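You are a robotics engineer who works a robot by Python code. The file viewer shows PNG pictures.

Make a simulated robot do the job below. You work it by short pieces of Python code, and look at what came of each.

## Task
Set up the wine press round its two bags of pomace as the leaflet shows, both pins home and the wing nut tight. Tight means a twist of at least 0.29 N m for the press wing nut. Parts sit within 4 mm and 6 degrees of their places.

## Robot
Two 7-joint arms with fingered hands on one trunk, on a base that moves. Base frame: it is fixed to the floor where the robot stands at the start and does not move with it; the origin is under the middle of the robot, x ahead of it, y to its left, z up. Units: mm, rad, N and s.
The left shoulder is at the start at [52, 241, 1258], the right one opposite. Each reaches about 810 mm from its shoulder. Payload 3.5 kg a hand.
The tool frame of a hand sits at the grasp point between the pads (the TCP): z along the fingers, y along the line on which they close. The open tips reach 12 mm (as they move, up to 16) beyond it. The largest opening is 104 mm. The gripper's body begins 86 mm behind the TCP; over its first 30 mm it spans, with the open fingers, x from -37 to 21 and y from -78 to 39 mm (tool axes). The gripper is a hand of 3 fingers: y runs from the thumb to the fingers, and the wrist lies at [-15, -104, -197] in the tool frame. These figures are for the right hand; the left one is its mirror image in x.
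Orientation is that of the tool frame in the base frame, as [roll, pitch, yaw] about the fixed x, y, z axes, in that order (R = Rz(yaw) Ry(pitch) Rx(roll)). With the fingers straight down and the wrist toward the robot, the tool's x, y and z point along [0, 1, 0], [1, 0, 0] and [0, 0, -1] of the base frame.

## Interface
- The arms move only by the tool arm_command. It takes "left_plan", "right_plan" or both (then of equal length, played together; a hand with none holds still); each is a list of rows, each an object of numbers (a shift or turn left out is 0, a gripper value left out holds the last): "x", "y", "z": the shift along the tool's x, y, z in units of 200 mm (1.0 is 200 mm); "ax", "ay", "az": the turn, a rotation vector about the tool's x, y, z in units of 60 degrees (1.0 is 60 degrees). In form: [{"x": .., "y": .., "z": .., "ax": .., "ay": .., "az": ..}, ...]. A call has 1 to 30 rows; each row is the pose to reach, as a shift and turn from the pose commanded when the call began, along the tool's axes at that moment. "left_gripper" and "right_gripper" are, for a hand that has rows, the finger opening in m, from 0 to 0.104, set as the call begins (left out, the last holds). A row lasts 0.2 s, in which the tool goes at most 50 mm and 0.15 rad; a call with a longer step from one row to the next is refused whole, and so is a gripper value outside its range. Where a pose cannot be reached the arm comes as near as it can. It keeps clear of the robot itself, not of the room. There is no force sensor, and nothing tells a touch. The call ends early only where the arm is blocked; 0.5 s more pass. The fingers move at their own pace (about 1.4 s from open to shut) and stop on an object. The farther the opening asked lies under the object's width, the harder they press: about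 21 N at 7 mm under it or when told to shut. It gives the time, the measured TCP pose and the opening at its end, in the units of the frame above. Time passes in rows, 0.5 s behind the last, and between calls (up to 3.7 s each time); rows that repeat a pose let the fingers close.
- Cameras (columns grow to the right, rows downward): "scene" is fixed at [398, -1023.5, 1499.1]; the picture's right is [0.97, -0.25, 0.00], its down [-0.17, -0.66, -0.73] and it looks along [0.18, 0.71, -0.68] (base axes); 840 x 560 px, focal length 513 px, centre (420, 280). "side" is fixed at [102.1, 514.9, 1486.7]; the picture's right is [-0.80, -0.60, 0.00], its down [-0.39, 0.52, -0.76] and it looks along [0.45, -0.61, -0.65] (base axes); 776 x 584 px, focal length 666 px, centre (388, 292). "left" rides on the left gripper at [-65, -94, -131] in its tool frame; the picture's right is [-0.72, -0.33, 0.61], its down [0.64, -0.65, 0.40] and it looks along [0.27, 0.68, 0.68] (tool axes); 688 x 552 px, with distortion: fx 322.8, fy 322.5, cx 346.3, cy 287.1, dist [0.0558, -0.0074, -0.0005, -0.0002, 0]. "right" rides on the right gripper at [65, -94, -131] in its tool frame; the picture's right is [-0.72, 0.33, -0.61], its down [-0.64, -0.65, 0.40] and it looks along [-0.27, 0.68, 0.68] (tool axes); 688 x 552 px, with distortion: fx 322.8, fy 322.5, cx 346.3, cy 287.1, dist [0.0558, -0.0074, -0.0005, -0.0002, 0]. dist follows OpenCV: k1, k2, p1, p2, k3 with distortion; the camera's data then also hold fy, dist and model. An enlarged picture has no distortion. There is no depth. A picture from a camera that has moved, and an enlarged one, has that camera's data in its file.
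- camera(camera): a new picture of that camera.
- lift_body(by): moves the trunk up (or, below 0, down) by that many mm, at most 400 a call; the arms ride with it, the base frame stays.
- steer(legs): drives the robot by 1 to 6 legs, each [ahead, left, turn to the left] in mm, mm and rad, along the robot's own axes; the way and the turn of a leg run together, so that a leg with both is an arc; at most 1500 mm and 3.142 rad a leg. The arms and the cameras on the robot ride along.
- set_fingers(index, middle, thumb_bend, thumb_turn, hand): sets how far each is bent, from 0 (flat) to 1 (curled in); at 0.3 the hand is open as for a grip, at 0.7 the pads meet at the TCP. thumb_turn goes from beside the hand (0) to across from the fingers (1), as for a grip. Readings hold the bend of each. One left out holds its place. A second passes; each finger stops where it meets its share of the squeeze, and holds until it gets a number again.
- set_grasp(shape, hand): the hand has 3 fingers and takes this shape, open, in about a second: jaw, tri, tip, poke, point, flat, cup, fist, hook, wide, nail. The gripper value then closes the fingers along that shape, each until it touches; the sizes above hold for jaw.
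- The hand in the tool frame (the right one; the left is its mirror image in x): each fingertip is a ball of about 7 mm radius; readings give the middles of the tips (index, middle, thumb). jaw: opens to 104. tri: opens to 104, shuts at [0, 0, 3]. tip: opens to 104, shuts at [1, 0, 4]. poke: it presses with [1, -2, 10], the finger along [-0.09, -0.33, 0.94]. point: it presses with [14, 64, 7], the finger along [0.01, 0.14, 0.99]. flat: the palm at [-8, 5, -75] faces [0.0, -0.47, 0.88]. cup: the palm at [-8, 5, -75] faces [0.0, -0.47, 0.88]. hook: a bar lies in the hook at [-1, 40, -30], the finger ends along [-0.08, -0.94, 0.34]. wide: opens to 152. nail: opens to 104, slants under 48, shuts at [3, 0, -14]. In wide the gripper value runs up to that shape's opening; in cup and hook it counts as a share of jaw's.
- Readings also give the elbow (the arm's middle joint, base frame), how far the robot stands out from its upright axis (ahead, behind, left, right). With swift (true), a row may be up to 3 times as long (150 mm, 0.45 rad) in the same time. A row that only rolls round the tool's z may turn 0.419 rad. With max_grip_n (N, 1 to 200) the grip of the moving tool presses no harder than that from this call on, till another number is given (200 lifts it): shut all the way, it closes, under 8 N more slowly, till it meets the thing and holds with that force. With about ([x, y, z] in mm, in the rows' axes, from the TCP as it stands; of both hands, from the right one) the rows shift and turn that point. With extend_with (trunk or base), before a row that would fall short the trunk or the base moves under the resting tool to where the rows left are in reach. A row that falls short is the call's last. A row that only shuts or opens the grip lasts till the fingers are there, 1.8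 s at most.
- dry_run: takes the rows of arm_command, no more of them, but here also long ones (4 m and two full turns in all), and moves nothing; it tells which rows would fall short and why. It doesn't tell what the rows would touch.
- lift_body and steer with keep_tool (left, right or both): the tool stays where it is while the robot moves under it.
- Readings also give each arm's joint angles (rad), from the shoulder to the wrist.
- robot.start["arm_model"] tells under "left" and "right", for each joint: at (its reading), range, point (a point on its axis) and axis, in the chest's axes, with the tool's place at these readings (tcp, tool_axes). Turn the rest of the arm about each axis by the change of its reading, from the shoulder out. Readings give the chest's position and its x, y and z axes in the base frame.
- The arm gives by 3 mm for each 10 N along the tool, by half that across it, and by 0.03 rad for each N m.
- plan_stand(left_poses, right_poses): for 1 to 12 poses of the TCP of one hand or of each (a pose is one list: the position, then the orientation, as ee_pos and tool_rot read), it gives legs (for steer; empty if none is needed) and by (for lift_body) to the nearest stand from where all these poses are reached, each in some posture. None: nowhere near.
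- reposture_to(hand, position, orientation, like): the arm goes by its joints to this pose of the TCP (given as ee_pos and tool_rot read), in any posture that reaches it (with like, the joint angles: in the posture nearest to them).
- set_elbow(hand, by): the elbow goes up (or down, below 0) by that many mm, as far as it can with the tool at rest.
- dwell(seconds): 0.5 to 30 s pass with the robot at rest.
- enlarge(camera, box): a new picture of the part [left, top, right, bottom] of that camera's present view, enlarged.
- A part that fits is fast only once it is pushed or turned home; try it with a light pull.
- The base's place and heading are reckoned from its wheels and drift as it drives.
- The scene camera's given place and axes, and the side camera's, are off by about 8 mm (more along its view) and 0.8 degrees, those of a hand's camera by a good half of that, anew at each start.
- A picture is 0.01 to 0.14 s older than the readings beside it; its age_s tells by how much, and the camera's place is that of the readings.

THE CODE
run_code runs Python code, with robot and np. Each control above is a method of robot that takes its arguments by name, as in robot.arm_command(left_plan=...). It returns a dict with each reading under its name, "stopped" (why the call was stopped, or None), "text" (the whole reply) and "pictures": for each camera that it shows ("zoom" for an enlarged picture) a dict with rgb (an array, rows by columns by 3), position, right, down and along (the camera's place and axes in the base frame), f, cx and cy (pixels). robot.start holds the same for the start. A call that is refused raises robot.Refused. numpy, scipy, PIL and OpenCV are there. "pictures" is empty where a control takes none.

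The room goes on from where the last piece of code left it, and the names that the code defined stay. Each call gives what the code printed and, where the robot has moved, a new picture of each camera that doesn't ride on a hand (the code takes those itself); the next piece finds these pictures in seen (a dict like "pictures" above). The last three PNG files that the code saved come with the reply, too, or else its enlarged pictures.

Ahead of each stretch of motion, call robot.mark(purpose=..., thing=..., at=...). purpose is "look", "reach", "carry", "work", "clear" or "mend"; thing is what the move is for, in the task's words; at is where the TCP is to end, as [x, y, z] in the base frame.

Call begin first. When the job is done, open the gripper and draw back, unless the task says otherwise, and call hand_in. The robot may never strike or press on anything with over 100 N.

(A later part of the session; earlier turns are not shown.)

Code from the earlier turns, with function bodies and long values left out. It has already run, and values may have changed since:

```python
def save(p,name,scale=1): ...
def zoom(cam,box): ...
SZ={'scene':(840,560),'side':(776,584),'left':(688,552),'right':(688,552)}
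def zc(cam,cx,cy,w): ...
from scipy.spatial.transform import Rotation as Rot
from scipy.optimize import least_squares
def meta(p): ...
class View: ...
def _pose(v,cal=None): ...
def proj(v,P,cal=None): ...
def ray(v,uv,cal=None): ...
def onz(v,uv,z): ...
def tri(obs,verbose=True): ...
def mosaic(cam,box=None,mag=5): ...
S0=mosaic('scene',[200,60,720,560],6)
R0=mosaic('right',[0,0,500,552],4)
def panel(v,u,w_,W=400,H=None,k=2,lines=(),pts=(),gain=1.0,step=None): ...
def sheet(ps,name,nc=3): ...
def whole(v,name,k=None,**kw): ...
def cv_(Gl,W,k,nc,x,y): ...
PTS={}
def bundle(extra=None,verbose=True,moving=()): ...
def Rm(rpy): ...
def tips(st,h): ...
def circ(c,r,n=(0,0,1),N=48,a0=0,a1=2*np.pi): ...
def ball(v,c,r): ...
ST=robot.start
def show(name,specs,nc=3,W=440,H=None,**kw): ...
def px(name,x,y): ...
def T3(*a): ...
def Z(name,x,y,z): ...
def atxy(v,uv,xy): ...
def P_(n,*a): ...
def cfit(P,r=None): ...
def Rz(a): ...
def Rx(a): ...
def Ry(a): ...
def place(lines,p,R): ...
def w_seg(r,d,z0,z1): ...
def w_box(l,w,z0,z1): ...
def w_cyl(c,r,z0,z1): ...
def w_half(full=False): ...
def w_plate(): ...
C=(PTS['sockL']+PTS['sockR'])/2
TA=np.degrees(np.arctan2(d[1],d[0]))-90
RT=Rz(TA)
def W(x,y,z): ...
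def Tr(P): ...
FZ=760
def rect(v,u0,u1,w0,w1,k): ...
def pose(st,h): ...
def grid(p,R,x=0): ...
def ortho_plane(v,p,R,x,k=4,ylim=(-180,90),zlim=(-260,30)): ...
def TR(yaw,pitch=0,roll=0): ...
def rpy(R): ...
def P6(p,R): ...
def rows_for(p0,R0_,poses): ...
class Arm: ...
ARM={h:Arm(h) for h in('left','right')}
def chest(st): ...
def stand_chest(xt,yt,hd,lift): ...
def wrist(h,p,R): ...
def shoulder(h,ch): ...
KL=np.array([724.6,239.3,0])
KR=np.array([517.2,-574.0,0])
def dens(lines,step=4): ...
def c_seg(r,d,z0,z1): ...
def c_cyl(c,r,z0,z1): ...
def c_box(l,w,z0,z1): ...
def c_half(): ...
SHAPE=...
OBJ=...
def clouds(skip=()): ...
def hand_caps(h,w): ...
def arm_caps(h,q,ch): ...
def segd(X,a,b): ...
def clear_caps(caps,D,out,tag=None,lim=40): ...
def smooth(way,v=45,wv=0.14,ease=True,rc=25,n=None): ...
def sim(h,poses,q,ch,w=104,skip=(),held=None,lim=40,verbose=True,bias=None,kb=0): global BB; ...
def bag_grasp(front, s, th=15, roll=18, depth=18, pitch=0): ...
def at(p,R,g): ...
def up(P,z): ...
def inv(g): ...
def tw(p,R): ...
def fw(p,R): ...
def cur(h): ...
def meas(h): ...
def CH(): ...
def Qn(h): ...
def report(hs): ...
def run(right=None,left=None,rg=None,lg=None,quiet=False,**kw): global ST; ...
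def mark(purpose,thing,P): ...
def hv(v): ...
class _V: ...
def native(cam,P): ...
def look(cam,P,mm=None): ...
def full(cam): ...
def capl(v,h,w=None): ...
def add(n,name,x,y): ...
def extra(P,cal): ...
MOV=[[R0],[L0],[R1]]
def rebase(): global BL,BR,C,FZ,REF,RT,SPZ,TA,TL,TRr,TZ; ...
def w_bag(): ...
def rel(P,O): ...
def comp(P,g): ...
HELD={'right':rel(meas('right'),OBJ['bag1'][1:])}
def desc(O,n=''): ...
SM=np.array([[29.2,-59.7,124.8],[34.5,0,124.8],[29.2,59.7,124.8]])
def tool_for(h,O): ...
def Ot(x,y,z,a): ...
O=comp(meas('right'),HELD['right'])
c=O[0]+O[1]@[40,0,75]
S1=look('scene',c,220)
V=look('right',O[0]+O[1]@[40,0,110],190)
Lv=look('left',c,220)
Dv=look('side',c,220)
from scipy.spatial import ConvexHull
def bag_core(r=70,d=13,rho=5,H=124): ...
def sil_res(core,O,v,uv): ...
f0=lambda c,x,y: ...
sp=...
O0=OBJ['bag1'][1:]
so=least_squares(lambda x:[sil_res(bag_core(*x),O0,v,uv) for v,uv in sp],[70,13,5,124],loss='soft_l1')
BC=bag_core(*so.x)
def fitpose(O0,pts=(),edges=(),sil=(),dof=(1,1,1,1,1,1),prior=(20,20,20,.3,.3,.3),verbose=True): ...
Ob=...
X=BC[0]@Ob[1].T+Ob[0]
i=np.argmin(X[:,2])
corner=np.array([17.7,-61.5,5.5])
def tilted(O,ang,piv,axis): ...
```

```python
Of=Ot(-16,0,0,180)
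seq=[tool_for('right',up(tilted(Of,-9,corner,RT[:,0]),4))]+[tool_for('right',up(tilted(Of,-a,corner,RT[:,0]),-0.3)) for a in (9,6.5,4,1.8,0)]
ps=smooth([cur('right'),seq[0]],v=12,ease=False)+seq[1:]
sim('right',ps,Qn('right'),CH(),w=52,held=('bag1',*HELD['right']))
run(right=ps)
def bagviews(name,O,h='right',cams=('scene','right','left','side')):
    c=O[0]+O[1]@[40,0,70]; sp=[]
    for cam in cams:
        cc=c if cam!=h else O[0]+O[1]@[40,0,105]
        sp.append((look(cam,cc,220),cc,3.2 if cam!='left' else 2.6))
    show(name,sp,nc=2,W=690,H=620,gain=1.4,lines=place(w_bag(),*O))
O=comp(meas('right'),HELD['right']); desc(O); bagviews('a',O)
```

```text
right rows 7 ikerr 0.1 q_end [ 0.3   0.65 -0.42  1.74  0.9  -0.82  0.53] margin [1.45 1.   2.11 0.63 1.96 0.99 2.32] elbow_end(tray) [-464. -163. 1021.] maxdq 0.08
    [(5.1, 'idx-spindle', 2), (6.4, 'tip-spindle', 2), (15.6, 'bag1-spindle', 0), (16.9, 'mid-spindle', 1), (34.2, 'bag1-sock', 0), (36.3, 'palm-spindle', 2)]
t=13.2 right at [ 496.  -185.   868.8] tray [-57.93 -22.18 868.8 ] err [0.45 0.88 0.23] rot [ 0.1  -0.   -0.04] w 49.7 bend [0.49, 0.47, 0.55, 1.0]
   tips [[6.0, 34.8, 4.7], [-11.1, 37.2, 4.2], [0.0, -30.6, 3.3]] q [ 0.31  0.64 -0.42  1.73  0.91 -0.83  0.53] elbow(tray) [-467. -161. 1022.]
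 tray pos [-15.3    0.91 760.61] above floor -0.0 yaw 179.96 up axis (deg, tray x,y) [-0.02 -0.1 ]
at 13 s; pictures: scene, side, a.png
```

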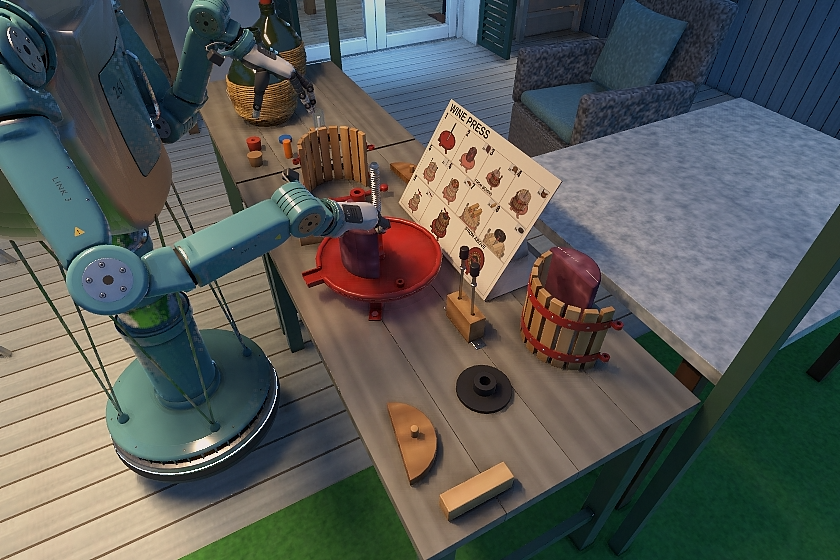

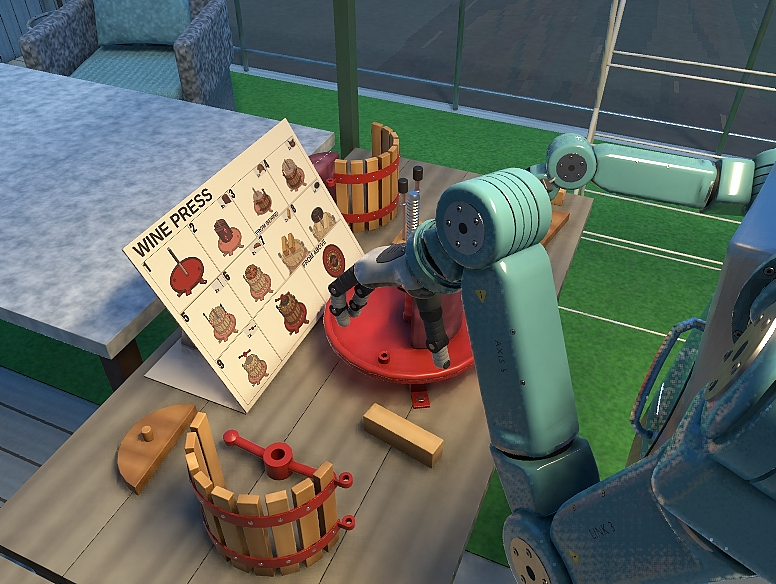

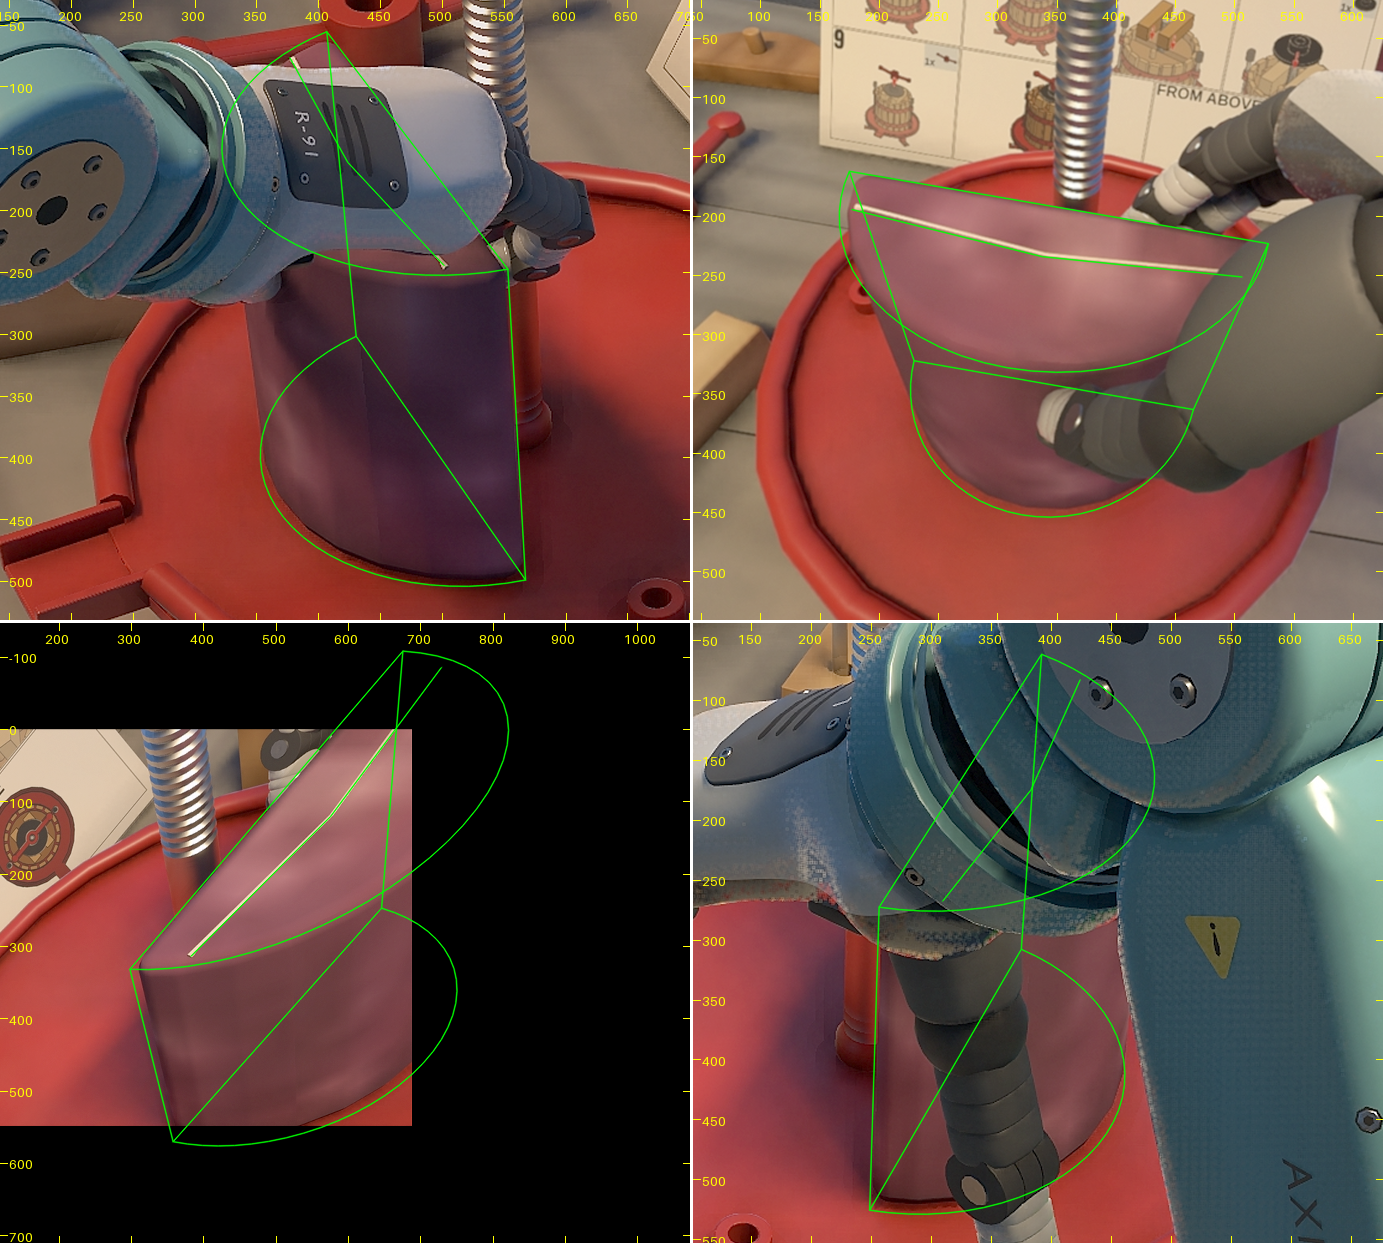

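```python
Ob=fitpose(O,pts=[(SM[2],*px('a',444,265)),(SM[0],*px('a',293,60)),(SM[0],*px('a',858,207)),(SM[1],*px('a',1044,254)),(SM[0],*px('a',191,953)),(SM[1],*px('a',331,816))],
   edges=[(SM[1:],*px('a',1215,271)),(SM[1:],*px('a',391,733))],prior=(20,20,20,.1,.01,.3))
HELD['right']=rel(meas('right'),Ob)
e=Tr(Ob[0]); dyaw=((180-np.degrees(np.arctan2(*(RT.T@Ob[1][:,0])[1::-1])))+180)%360-180; print(dyaw)
def moved(P,d=(0,0,0),ang=0,piv=None):
    piv=P[0] if piv is None else piv
    return (piv+Rz(ang)@(P[0]-piv)+RT@np.array(d,float),Rz(ang)@P[1])
tg=moved(cur('right'),(-0.2-e[0],-e[1],0),dyaw,Ob[0])
ps=smooth([cur('right'),tg],v=7)
sim('right',ps,Qn('right'),CH(),w=52,held=('bag1',*HELD['right']))
run(right=ps)
O=Ot(0,0,0,180); bagviews('a',O)
```

```text
fit res [ 0.2  0.   0.1 -0.3 -0.5  0.5  0.4  0.4 -0.5  0.4 -0.1 -1.5 -0.5  0.1] sd [0.13 0.15 0.2 ] [0.26 0.58 0.17]
 tray pos [-14.85  -1.69 760.76] above floor 0.1 yaw 179.46 up axis (deg, tray x,y) [-0.04  0.5 ]
0.5399204638860908
right rows 4 ikerr 0.1 q_end [ 0.35  0.62 -0.44  1.68  0.92 -0.83  0.5 ] margin [1.46 1.02 2.13 0.79 1.94 1.18 2.48] elbow_end(tray) [-449. -158. 1020.] maxdq 0.02
    [(5.2, 'bag1-spindle', 3), (5.7, 'tip-spindle', 3), (9.8, 'idx-spindle', 3), (26.9, 'mid-spindle', 3), (27.8, 'bag1-sock', 3)]
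t=14.3 right at [ 509.8 -180.8  868.8] tray [-43.54 -21.15 868.8 ] err [0.06 0.53 0.23] rot [0.09 0.33 0.16] w 49.4 bend [0.5, 0.47, 0.56, 1.0]
   tips [[6.0, 34.8, 4.7], [-11.1, 37.2, 4.2], [0.0, -30.6, 3.3]] q [ 0.36  0.62 -0.44  1.67  0.93 -0.84  0.5 ] elbow(tray) [-448. -160. 1020.]
at 14 s; pictures: scene, side, a.png
```

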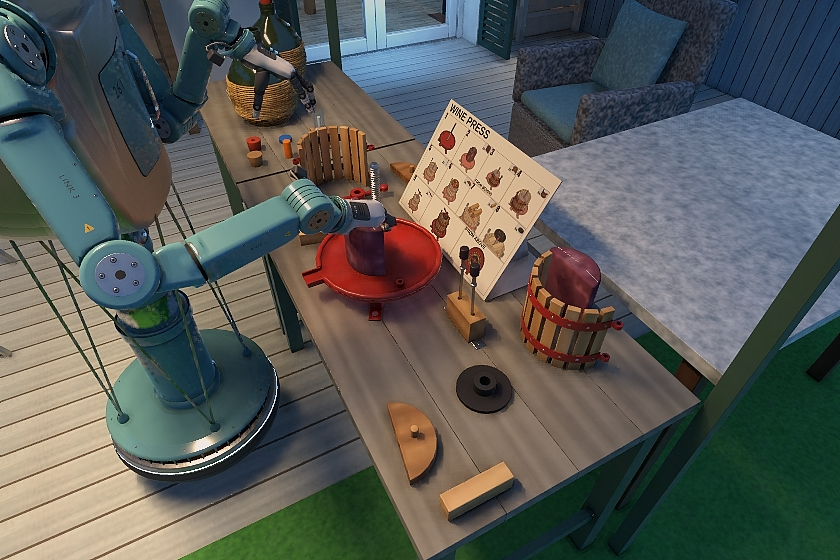

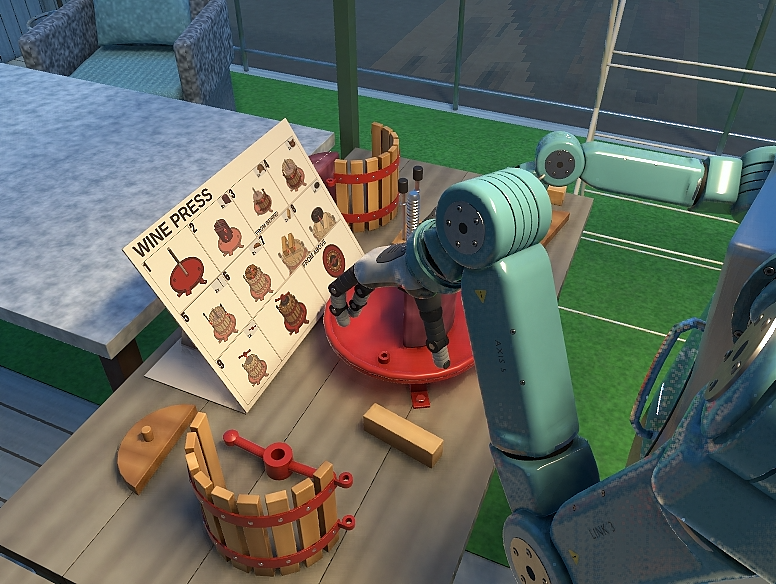

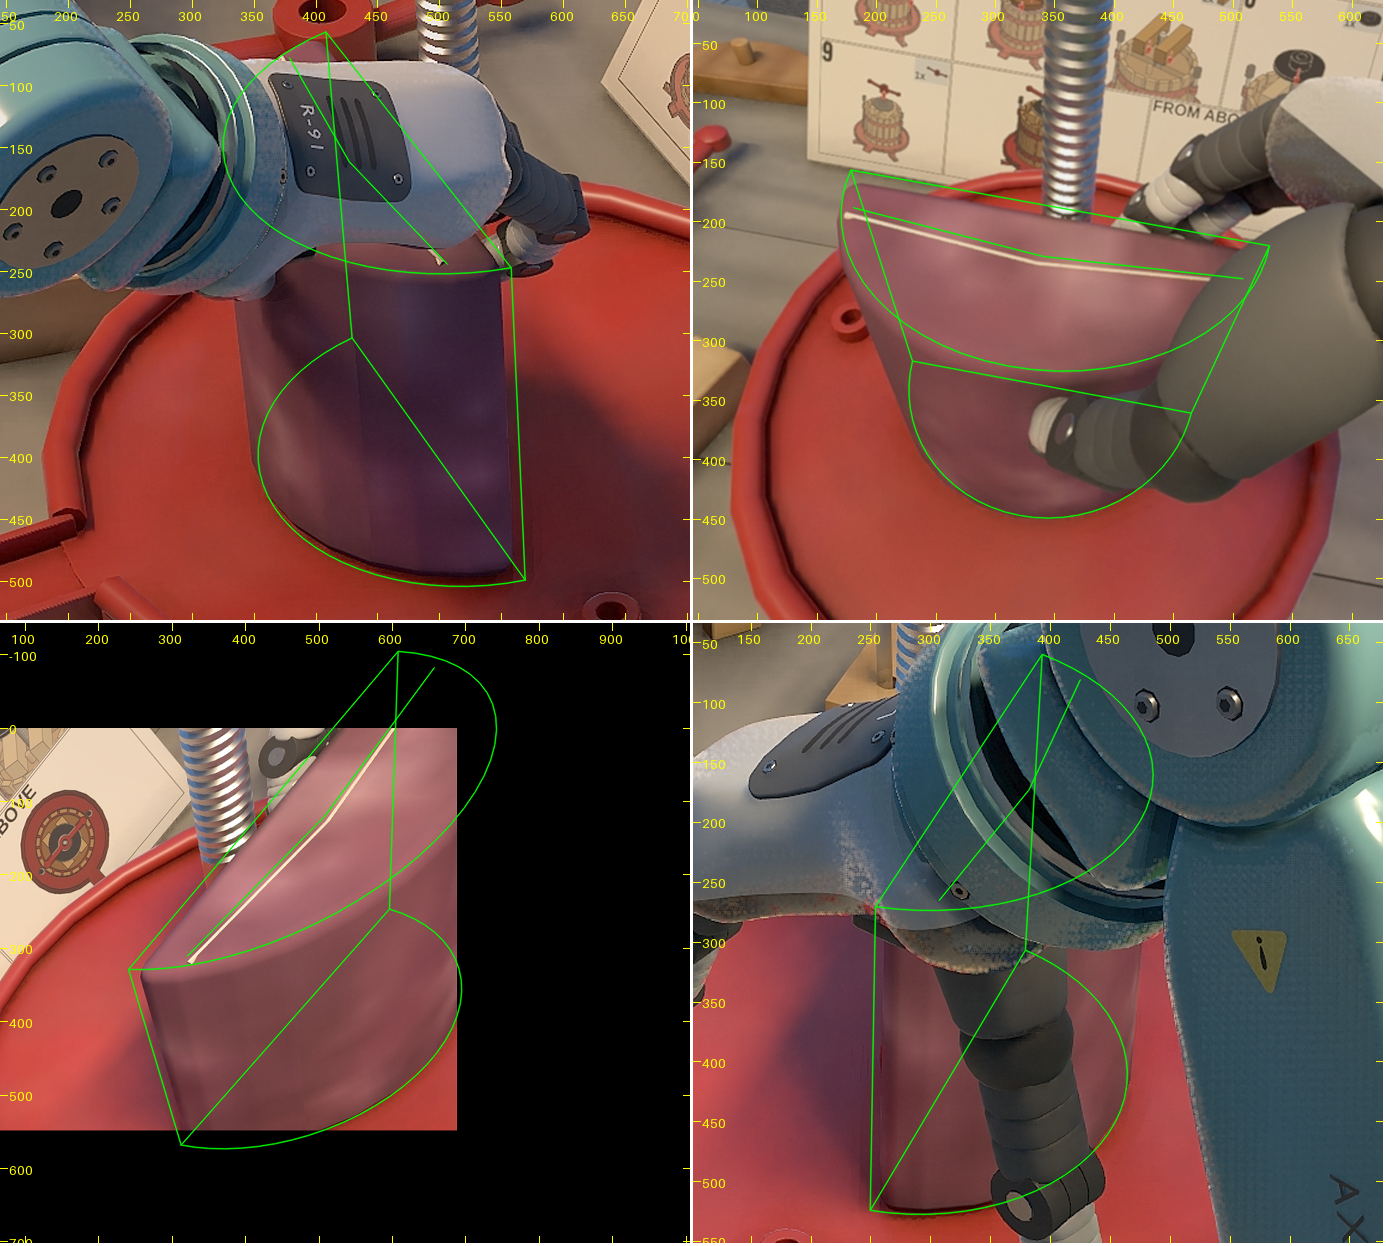

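```python
Ob=fitpose(O,pts=[(SM[2],*px('a',440,262)),(SM[0],*px('a',284,58)),(SM[0],*px('a',848,215)),(SM[1],*px('a',1036,263)),(SM[0],*px('a',191,961)),(SM[1],*px('a',328,822))],
   edges=[(SM[1:],*px('a',1205,279)),(SM[1:],*px('a',391,732))],prior=(20,20,20,.1,.01,.3))
print(Tr(Ob[0]+Ob[1]@[38,0,62]))
```

```text
fit res [ 0.   0.4 -0.5  0.8 -0.3 -0.3  0.3 -0.5 -0.3  0.4 -0.2 -0.7  0.1 -0.4] sd [0.14 0.14 0.21] [0.28 0.59 0.17]
 tray pos [ -1.54  -0.23 759.95] above floor -0.7 yaw -179.92 up axis (deg, tray x,y) [-0.11  0.65]
[-39.66   0.43 821.88]
at 14 s; pictures: none, as the robot has not moved
```

```python
tg=moved(cur('right'),(1.4,-0.4,-0.3))
run(right=[tg],quiet=True)
OBJ['bag1'][1:]=Ot(0,0,0,180)
out1=(tg[0]-tg[1][:,2]*40+[0,0,8],tg[1]); out2=(W(-20,-120,1000),TR(TA+5,3,22))
mark('clear','near bag of pomace',out2)
ps=smooth([tg,out1,out2],v=42,rc=20)
sim('right',ps,Qn('right'),CH(),w=74)
run(right=[tg]*3,rg=74,quiet=True)
run(right=ps)
bagviews('a',Ot(0,0,0,180))
```

```text
right rows 6 ikerr 0.0 q_end [ 0.75  0.8  -0.43  1.56  1.27 -1.18  0.12] margin [1.52 1.05 2.14 0.77 1.6  0.83 2.49] elbow_end(tray) [-397. -214. 1100.] maxdq 0.13
    [(3.8, 'tip-bag1', 0), (8.5, 'mid-bag1', 0), (12.6, 'idx-bag1', 0), (15.9, 'tip-spindle', 0), (21.0, 'thb-bag1', 0), (21.6, 'idx-spindle', 0), (39.3, 'mid-spindle', 0)]
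t=17.9 right at [ 554.4 -271.   999.3] tray [ -20.1  -119.01  999.3 ] err [-0.32  0.95 -0.7 ] rot [ 0.2  -0.06  0.18] w 73.4 bend [0.41, 0.41, 0.42, 0.99]
   tips [[6.3, 43.8, 2.9], [-11.2, 44.7, 4.0], [0.4, -45.4, 3.5]] q [ 0.74  0.79 -0.42  1.56  1.26 -1.18  0.12] elbow(tray) [-395. -212. 1099.]
at 18 s; pictures: scene, side, a.png
```

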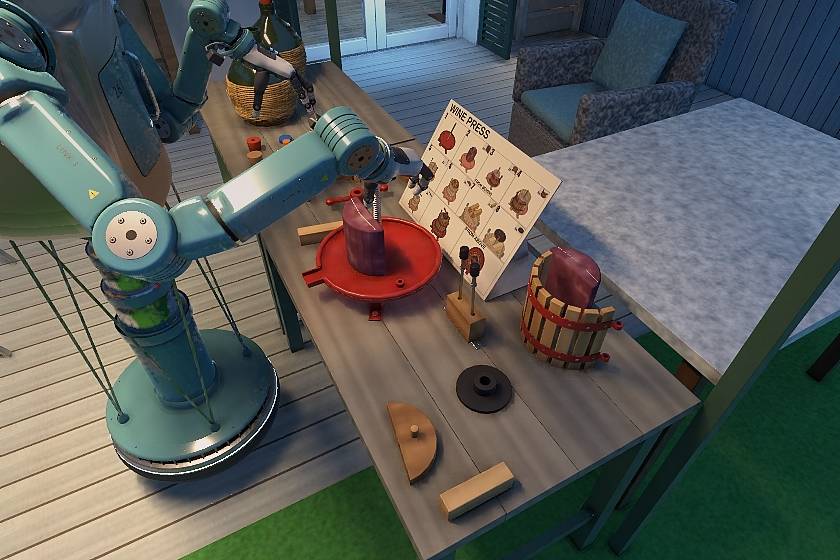

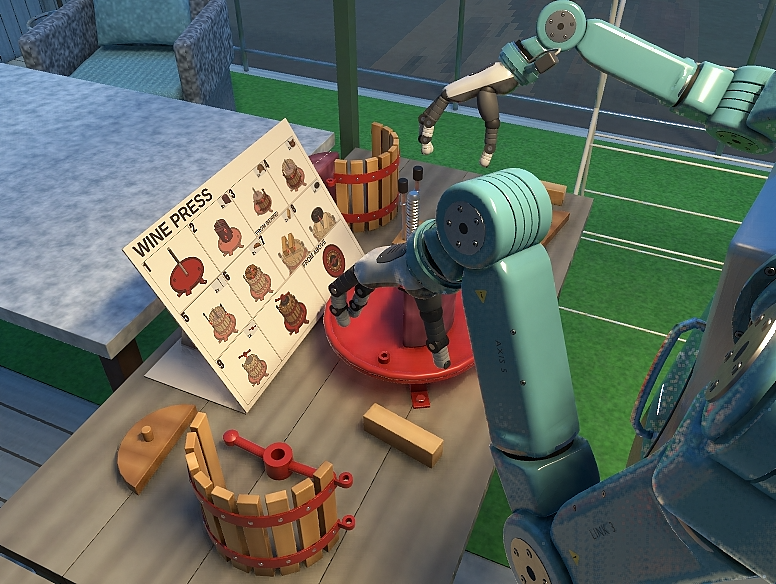

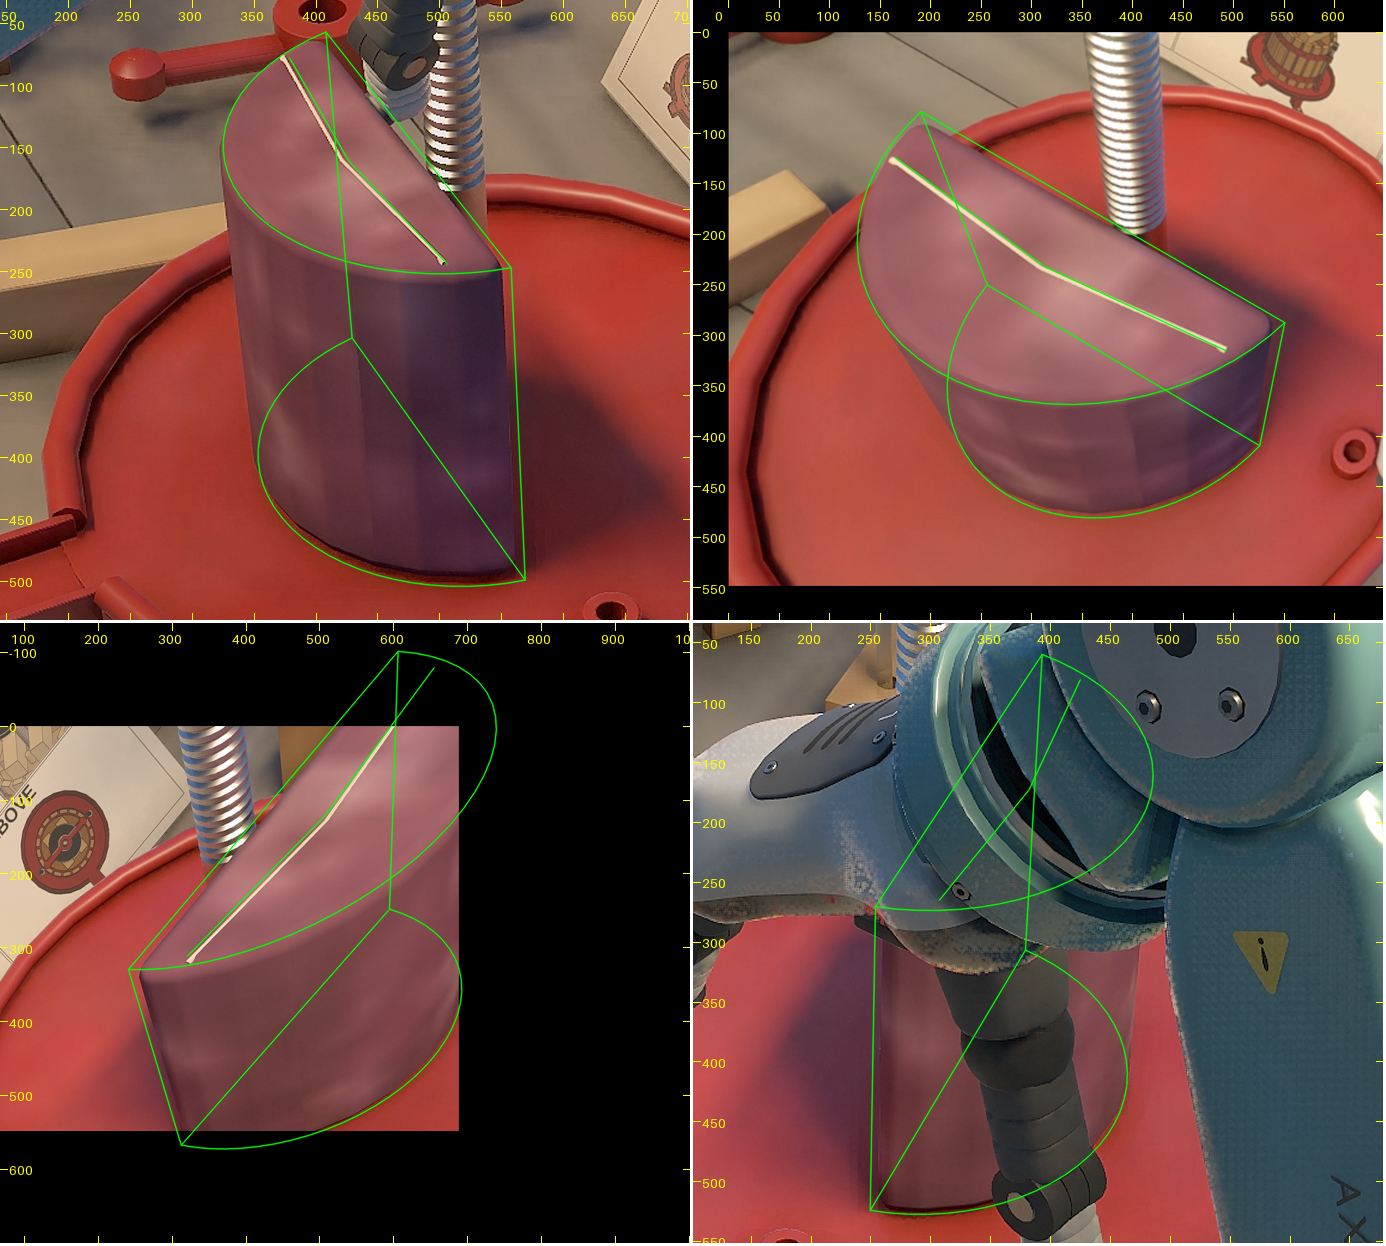

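```python
Ob=fitpose(O,pts=[(SM[2],*px('a',443,262)),(SM[0],*px('a',283,58)),(SM[0],*px('a',893,160)),(SM[1],*px('a',1041,268)),(SM[2],*px('a',1224,349)),(SM[0],*px('a',191,960)),(SM[1],*px('a',327,821))],prior=(20,20,20,.01,.01,.3))
OBJ['bag1'][1:]=Ob
def landmarks(name,cam,ns,k=3.0,W_=270,nc=5):
    sp=[]; used=[]
    for n in ns:
        uv,dist=native(cam,PTS[n])
        if not(8<uv[0]<SZ[cam][0]-8 and 8<uv[1]<SZ[cam][1]-8): continue
        v=look(cam,PTS[n]); sp.append((v,proj(v,PTS[n]),k/1.5,{'pts':[PTS[n]]})); used.append(n)
    show(name,sp,nc=nc,W=W_,gain=1.3); print(name,used); return [s[0] for s in sp]
LM=['sockL','sockR','sptop','lfBL','lfBR','lfTL','lfTR','lugB_UL','seam2a','seam2b','holdc','dischole','nut','tabR','tabN','bolt','lugA_Ln','lugA_Uf','blkR1','blkR2','knobR']
vs=landmarks('a','right',LM)
```

```text
fit res [ 0.6  0.3  0.4  0.6 -1.2  0.4 -0.2  0.  -0.3  0.5 -0.5 -0.1 -0.6 -1.2] sd [0.14 0.15 0.22] [0.28 0.59 0.19]
 tray pos [ -0.35  -0.15 760.24] above floor -0.4 yaw -179.52 up axis (deg, tray x,y) [-0.23  0.48]
a ['sockL', 'sockR', 'sptop', 'lfBL', 'lfBR', 'lfTL', 'lfTR', 'lugB_UL', 'seam2a', 'seam2b', 'holdc', 'nut', 'tabR', 'bolt', 'lugA_Uf']
at 18 s; pictures: a.png
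```

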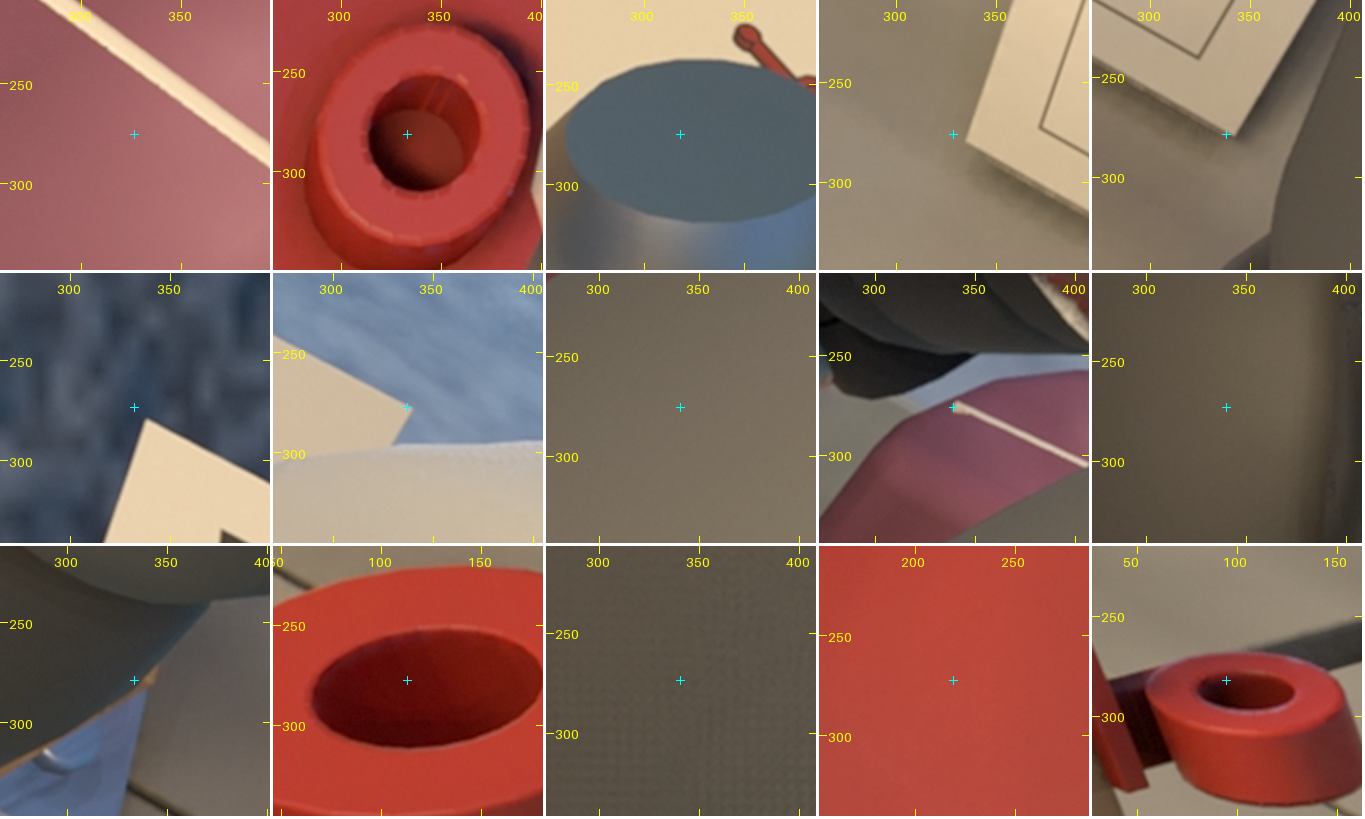

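```python
for n,x,y in [('sockR',426,132),('sptop',709,141),('lfBL',966,142),('lfBR',1235,137),('lfTL',146,419),('lfTR',413,408),('seam2a',958,406),('nut',427,687),('lugA_Uf',1246,691)]: add(n,'a',x,y)
MOV.append(vs); bundle(extra,moving=MOV); rebase()
```

```text
scene [ -2.09 -10.13   6.68] [-0.13  0.97  0.08] sd [1.4  1.05 1.17] [0.06 0.08 0.06]
side [ 2.33 -3.72  3.9 ] [0.38 0.01 0.04] sd [1.25 0.94 1.05] [0.06 0.07 0.07]
left [-5.74 -1.36 -6.13] [-0.09  0.33  0.17] sd [1.01 1.14 0.77] [0.16 0.13 0.11]
right [ 0.24 -1.92  5.45] [-0.05  0.48  0.01] sd [0.45 0.49 0.52] [0.08 0.08 0.08]
sockL [524.69 -49.02 770.56] sd [0.43 0.43 0.59] [0.3, 0.1, 0.4, 0.1]
sockR [ 571.08 -251.77  770.53] sd [0.4  0.43 0.6 ] [0.4, 0.4, 0.2, 0.6]
nut [551.07 157.33 732.53] sd [0.65 0.58 0.67] [0.2, 0.5, 0.4, 0.3]
lfBL [655.36 118.34 706.17] sd [0.66 0.62 0.71] [0.5, 0.9, 0.2, 0.0, 0.5]
lfTL [801.25 151.84 965.91] sd [0.71 0.69 0.65] [0.0, 0.3, 0.2, 0.1]
lfTR [ 894.74 -257.61  965.97] sd [0.63 0.73 0.66] [0.2, 0.3, 0.2, 0.2]
lfBR [ 748.74 -291.11  706.1 ] sd [0.6  0.62 0.73] [0.4, 0.6, 0.6]
lugB_UL [ 854.61 -317.96  825.11] sd [1.03 0.9  0.96] [0.1, 0.1]
seam1a [ 585.99 -385.03  824.73] sd [0.43 0.46 0.66] [0.8, 0.4, 0.4]
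seam1b [ 466.93 -395.72  824.93] sd [0.47 0.48 0.65] [0.3, 0.3]
seam2a [ 900.96 -289.77  825.48] sd [0.77 0.77 0.79] [0.7, 0.2, 0.4]
seam2b [ 927.21 -406.24  825.31] sd [0.78 0.89 0.84] [0.4, 0.5]
lugA_Ln [405.39 182.89 745.03] sd [0.67 0.56 0.7 ] [0.1, 0.4, 0.3]
lugA_Uf [608.69 226.8  824.82] sd [0.76 0.83 0.76] [0.1, 0.3, 0.1]
bolt [461.47 -57.23 710.8 ] sd [0.66 0.68 1.23] [0.0, 0.0]
tabR [1046.99 -630.97  700.27] sd [1.12 1.12 1.04] [0.1, 0.1]
tabN [ 482.87 -759.23  700.28] sd [0.89 1.19 1.04] [0.2, 0.3, 0.2]
sptop [ 547.81 -150.39  993.83] sd [0.35 0.41 0.49] [0.3, 0.6, 0.6, 0.1]
candle [498.13 514.13 786.51] sd [1.22 2.82 1.68] [0.3, 0.2]
seam1m [ 526.02 -384.39  824.98] sd [0.43 0.45 0.68] [0.4, 0.9]
dischole [ 668.9  -504.44  727.79] sd [0.61 0.62 0.82] [0.2, 0.2]
blkR1 [ 526.9  -688.11  734.34] sd [0.77 0.71 0.86] [0.5, 0.4]
blkR2 [ 640.6  -662.69  733.64] sd [0.76 0.74 0.86] [0.5, 0.4]
holdc [ 677.55 -391.79  759.62] sd [0.54 0.54 0.81] [0.2, 0.4]
plRc [ 486.27 -498.83  719.03] sd [0.58 0.55 0.79] [0.2, 0.2]
knobR [ 517.71 -572.21  738.73] sd [0.64 0.61 0.78] [0.1, 0.1]
pose err [ 0.12 -0.27  0.22] [-0.05 -0.02 -0.03]
pose err [0.   0.01 0.04] [-0.    0.01 -0.01]
pose err [ 0.   -0.22 -0.29] [0.01 0.02 0.02]
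pose err [-0.42  0.17  0.15] [ 0.06  0.01 -0.  ]
rebase [ 0.32  0.15 -0.17] [-0.    0.    0.02] 0.3294556242408507 0.2963218621455894
[ 547.86 -150.39    0.  ] 12.889333219086808 700.279178955205 760.447696877041 993.8330433600646
at 18 s; pictures: none, as the robot has not moved
```

```python
ZC={h:ARM[h].fk(np.zeros(7)) for h in ARM}
def postures(h,p,R,ch,n=72):
    """all swivels (normal branch) -> q (n,7), elbow (n,3) in the true frame"""
    pc=ch[1].T@(p-ch[0]); Rc=ch[1].T@R; p0,R0z,P,A=ZC[h]; S=P[1]; E0=P[3]-S; W0=P[5]-P[3]
    Rh=Rc@R0z.T; Wp=pc-Rh@(p0-P[5]); d=Wp-S; D=np.linalg.norm(d)
    l1,l2=np.linalg.norm(E0),np.linalg.norm(W0)
    if D>=l1+l2-.5: return None,None
    off=np.arctan2(E0[0],-E0[2])-np.arctan2(W0[0],-W0[2]); q4=np.arccos(np.clip((D*D-l1*l1-l2*l2)/(2*l1*l2),-1,1))+off
    R4=Rot.from_rotvec(A[3]*q4).as_matrix(); w=E0+R4@W0
    Ra=Rot.align_vectors([d/D],[w/np.linalg.norm(w)])[0]
    Rs=Rot.from_rotvec(np.outer(np.linspace(-np.pi,np.pi,n,endpoint=False),d/D))*Ra
    e=Rs.as_euler('YXZ'); sg=1 if h=='left' else -1
    q=np.zeros((n,7)); q[:,0]=-e[:,0]; q[:,1]=sg*e[:,1]; q[:,2]=sg*e[:,2]; q[:,3]=q4
    e=((Rs*Rot.from_matrix(R4)).inv()*Rot.from_matrix(Rh)).as_euler('ZYZ')
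    q[:,4]=sg*e[:,0]; q[:,5]=-e[:,1]; q[:,6]=sg*e[:,2]
    return q,ch[0]+(S+Rs.apply(E0))@ch[1].T
def margin(h,P,ch,full=False):
    q,E=postures(h,P[0],P[1],ch)
    if q is None: return (-9,None) if full else -9
    lim=ARM[h].lim; m=np.minimum(q-lim[:,0],lim[:,1]-q); m[:,3]=np.minimum(lim[3,1]-q[:,3],(q[:,3]-.35))
    m=m.min(1); Ec=(E-ch[0])@ch[1]; Et=(E-C)@RT
    m=np.minimum(m,(np.abs(Ec[:,1])+np.maximum(0,Ec[:,0]-100)-200)/100)
    m=np.minimum(m,(np.hypot(np.maximum(0,-199-Et[:,0]),np.maximum(0,Et[:,2]-720))-80)/100)
    m=np.minimum(m,(30-Ec[:,2])/200)
    wc=(wrist(h,*P)-ch[0])@ch[1]; m=np.minimum(m,(np.hypot(wc[0],max(0,abs(wc[1])-50))-160)/100)
    i=m.argmax(); return (m[i],q[i]) if full else m[i]
import warnings; warnings.filterwarnings('ignore')
print(margin('right',meas('right'),CH(),True),Qn('right'))
q,E=postures('right',*meas('right'),CH()); print(q[np.argmin(np.linalg.norm(E-ST['right_elbow'],axis=1))])
q,E=postures('left',*meas('left'),CH()); print(q[np.argmin(np.linalg.norm(E-ST['left_elbow'],axis=1))],Qn('left'))
gK=bag_grasp(False,21,th=18,roll=12,pitch=5)[:2]
gA=(np.array([85.5,0,148.]),TR(0)); gB=(np.array([85.5,0,148.]),TR(180))
def O_(n): return OBJ[n][1:]
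def tasklist():
  return [('bag2','right',comp(O_('bag2'),gK)),('bag2up','right',up(comp(O_('bag2'),gK),200)),('bag2f','right',comp(Ot(0,0,0,0),gK)),
 ('A','left',comp(O_('halfA'),gA)),('Aup','left',up(comp(O_('halfA'),gA),110)),('Af','left',comp(Ot(20,0,20,0),gA)),
 ('B','right',comp(O_('halfB'),gB)),('Bf','right',comp(Ot(-25,0,20,180),gB)),
 ('pin','right',(np.array([685,-368,878.]),TR(TA))),('pinR','right',(W(0,-104,1080),TR(TA))),('pinL','right',(W(0,104,1080),TR(TA+30))),('pinLl','left',(W(0,104,1080),TR(TA))),
 ('plR+','right',(KR+[0,0,733],TR(2+90))),('plR-','right',(KR+[0,0,733],TR(2-90))),('plf+','right',(W(-40,0,990),TR(TA+90))),('plf-','right',(W(-40,0,990),TR(TA-90))),
 ('plL+','left',(KL+[0,0,733],TR(17+70))),('plL-','left',(KL+[0,0,733],TR(17-70))),('plLf+','left',(W(40,0,990),TR(TA+70))),('plLf-','left',(W(40,0,990),TR(TA-70))),
 ('bkR','right',(np.array([586,-691,728.]),TR(TA))),('bkL','left',(np.array([440,20,728.]),TR(2))),('bkLf','left',(W(0,29,990),TR(TA))),('disc','right',(np.array([668,-505,720.]),TR(TA))),('nut','left',(np.array([551,157,720.]),TR(-60)))]
TK=tasklist()
print(' '*22,' '.join(f'{n:>6}' for n,_,_ in TK))
for stand in [(-499,274,-12.8,0),(-400,0,12,-120),(-400,-40,12,-60),(-400,-40,20,0),(-420,-40,25,-60),(-450,0,0,0),(-450,0,0,-100),(-450,60,0,0),(-420,100,-15,-50),(-420,150,-15,-100),(-480,100,0,0)]:
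    ch=stand_chest(*stand); print(f'{str(stand):22}',' '.join(f'{margin(h,P,ch):6.2f}' for n,h,P in TK))
```

```text
(np.float64(0.8268654737877403), array([ 0.74,  0.79, -0.42,  1.56,  1.27, -1.18,  0.12])) [ 0.74  0.79 -0.42  1.56  1.26 -1.18  0.12]
[ 0.74  0.79 -0.42  1.56  1.27 -1.18  0.12]
[ 0.32 -0.13 -0.46  2.35 -0.32 -2.    0.25] [ 0.32 -0.11 -0.46  2.35 -0.3  -2.    0.26]
                         bag2 bag2up  bag2f      A    Aup     Af      B     Bf    pin   pinR   pinL  pinLl   plR+   plR-   plf+   plf-   plL+   plL-  plLf+  plLf-    bkR    bkL   bkLf   disc    nut
(-499, 274, -12.8, 0)   -9.00  -9.00   0.89   0.29   0.13  -9.00  -9.00   0.33  -9.00   0.53   0.53   0.19  -9.00  -9.00   0.52   0.09  -9.00  -9.00  -9.00   0.15  -9.00   0.61   0.10  -9.00   0.24
(-400, 0, 12, -120)      0.36   0.40   0.20   0.20   0.11   0.37   0.69  -0.14   0.20  -0.09   0.04   0.00   0.47   0.15   0.27  -0.21  -9.00  -9.00  -0.13   0.47   0.69   0.31   0.14   0.49   0.72
(-400, -40, 12, -60)     0.20   0.60   0.37   0.38   0.21   0.51   0.72   0.00   0.27  -0.03   0.14   0.13   0.57   0.23   0.33  -0.08  -9.00  -9.00  -0.04   0.60   0.63   0.49   0.25   0.60   0.28
(-400, -40, 20, 0)       0.18   0.78   0.38   0.54   0.30   0.33   0.74   0.02   0.28  -0.09   0.22   0.29   0.56   0.37   0.22   0.04  -9.00  -9.00   0.00   0.53   0.58   0.81   0.44   0.77  -9.00
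(-420, -40, 25, -60)     0.48   0.66   0.22   0.45   0.22   0.18   0.64   0.03   0.17  -0.07   0.11   0.22   0.45   0.25   0.17  -0.07  -9.00  -9.00  -0.16   0.34   0.54   0.73   0.35   0.57  -9.00
(-450, 0, 0, 0)         -9.00  -9.00   0.80   0.48   0.27   0.59   0.74   0.30   0.78   0.23   0.38   0.22   0.93   0.40   0.71  -0.05  -9.00  -9.00   0.09   0.75   0.94   0.70   0.36   0.96  -9.00
(-450, 0, 0, -100)      -9.00  -9.00   0.61   0.27   0.21   0.42   0.82   0.10   0.63   0.05   0.18   0.05   0.81   0.20   0.52  -0.19  -9.00  -9.00  -0.13   0.53   0.87   0.36   0.16   0.85   0.63
(-450, 60, 0, 0)        -9.00  -9.00   0.72   0.43   0.20   0.40   0.61   0.18   0.81   0.26   0.40   0.18   0.67   0.48   0.63  -0.09  -9.00  -9.00   0.02   0.63   0.65   0.73   0.34   0.82   0.15
(-420, 100, -15, -50)   -9.00  -9.00   0.73   0.26   0.13   0.40   0.32   0.13   0.86   0.23   0.34  -0.04   0.55   0.50   0.59  -0.07  -9.00  -9.00  -0.07   0.63   0.55   0.37   0.13   0.75   1.07
(-420, 150, -15, -100)  -9.00  -9.00   0.64   0.13   0.06   0.30   0.19   0.00   0.75   0.20   0.23  -0.12   0.42   0.50   0.48  -0.16  -9.00  -9.00  -0.14   0.52   0.37   0.27   0.05   0.76   0.87
(-480, 100, 0, 0)       -9.00  -9.00   0.81   0.42   0.19   0.19   0.03   0.18   0.98   0.35   0.44   0.21   0.18   0.57   0.69   0.02  -9.00  -9.00  -9.00   0.48   0.14   0.86   0.39   0.50  -9.00
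at 18 s; pictures: none, as the robot has not moved
```

```python
gA=(np.array([85.5,0,149.]),TR(0,-5)); gB=(np.array([85.5,0,149.]),TR(180,7))
TK=[t for t in tasklist() if t[0] in('bag2','bag2up','bag2f','A','Aup','Af','B','Bf','pin','pinR','pinL','pinLl','plR+','plR-','plf+','plf-','bkR','disc')]
print(' '*22,' '.join(f'{n:>6}' for n,_,_ in TK))
for stand in [(-405,-40,18,-40),(-405,-40,18,60),(-405,-40,18,120),(-405,-40,18,180),(-410,-80,18,-40),(-410,-80,18,120),(-410,-20,20,-40),(-410,-20,20,120),(-400,-60,10,-80),(-400,-60,10,120),(-430,-60,25,-60),(-430,-60,25,120),(-470,0,0,60),(-480,-20,5,60),(-470,-40,0,60)]:
    ch=stand_chest(*stand); print(f'{str(stand):22}',' '.join(f'{margin(h,P,ch):6.2f}' for n,h,P in TK))
```

```text
bag2 bag2up  bag2f      A    Aup     Af      B     Bf    pin   pinR   pinL  pinLl   plR+   plR-   plf+   plf-    bkR   disc
(-405, -40, 18, -40)     0.31   0.68   0.33   0.46   0.24   0.34   0.63  -0.17   0.24  -0.02   0.17   0.23   0.53   0.28   0.24  -0.06   0.59   0.64
(-405, -40, 18, 60)     -9.00   0.66   0.60   0.57   0.43   0.30   0.91  -0.08   0.48  -0.03   0.36   0.40   0.69   0.49   0.35   0.16   0.68   1.06
(-405, -40, 18, 120)    -9.00   0.50   0.81   0.15   0.59   0.24   1.02  -0.03   0.68   0.03   0.47   0.45   0.66   0.62   0.47   0.14   0.56   0.76
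(-405, -40, 18, 180)    -9.00   0.16   0.92  -9.00   0.52   0.11   0.71   0.03   0.91   0.15   0.59   0.55  -9.00   0.63   0.63   0.08  -9.00   0.14
(-410, -80, 18, -40)     0.35   0.70   0.43   0.51   0.27   0.44   0.61   0.00   0.27  -0.05   0.19   0.27   0.55   0.22   0.35  -0.06   0.54   0.60
(-410, -80, 18, 120)    -9.00   0.52   0.90  -9.00   0.62   0.35   1.04   0.14   0.70   0.14   0.50   0.44   0.79   0.55   0.57   0.06   0.73   0.81
(-410, -20, 20, -40)     0.26   0.67   0.28   0.45   0.22   0.22   0.65  -0.20   0.23  -0.07   0.14   0.23   0.51   0.30   0.19  -0.05   0.61   0.68
(-410, -20, 20, 120)    -9.00   0.46   0.76  -0.06   0.57   0.10   1.00  -0.06   0.67  -0.02   0.45   0.53   0.55   0.65   0.42   0.18   0.41   0.71
(-400, -60, 10, -80)     0.26   0.55   0.41   0.37   0.22   0.45   0.63  -0.20   0.28  -0.08   0.12   0.12   0.57   0.16   0.41  -0.15   0.59   0.53
(-400, -60, 10, 120)    -9.00   0.26   0.82   0.50   0.57   0.52   0.94  -0.02   0.77   0.19   0.47   0.29   0.72   0.57   0.63  -0.01   0.67   0.73
(-430, -60, 25, -60)     0.43   0.64   0.29   0.46   0.27   0.17   0.58  -0.03   0.20  -0.06   0.13   0.26   0.47   0.21   0.24  -0.10   0.52   0.57
(-430, -60, 25, 120)    -9.00   0.51   0.81  -9.00   0.12  -0.06   1.03   0.24   0.68   0.04   0.48   0.61   0.67   0.61   0.47   0.14   0.57   0.77
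(-470, 0, 0, 60)        -9.00  -9.00   0.79   0.67   0.40   0.50   0.45   0.41   1.02   0.38   0.46   0.39   0.51   0.52   0.80   0.05   0.55   0.51
(-480, -20, 5, 60)      -9.00  -9.00   0.83   0.45   0.45   0.39   0.58   0.37   0.97   0.35   0.48   0.42   0.63   0.50   0.84   0.04   0.66   0.62
(-470, -40, 0, 60)      -9.00  -9.00   0.67   0.64   0.44   0.63   0.52   0.37   0.99   0.36   0.34   0.35   0.68   0.47   0.71   0.03   0.74   0.60
at 18 s; pictures: none, as the robot has not moved
```

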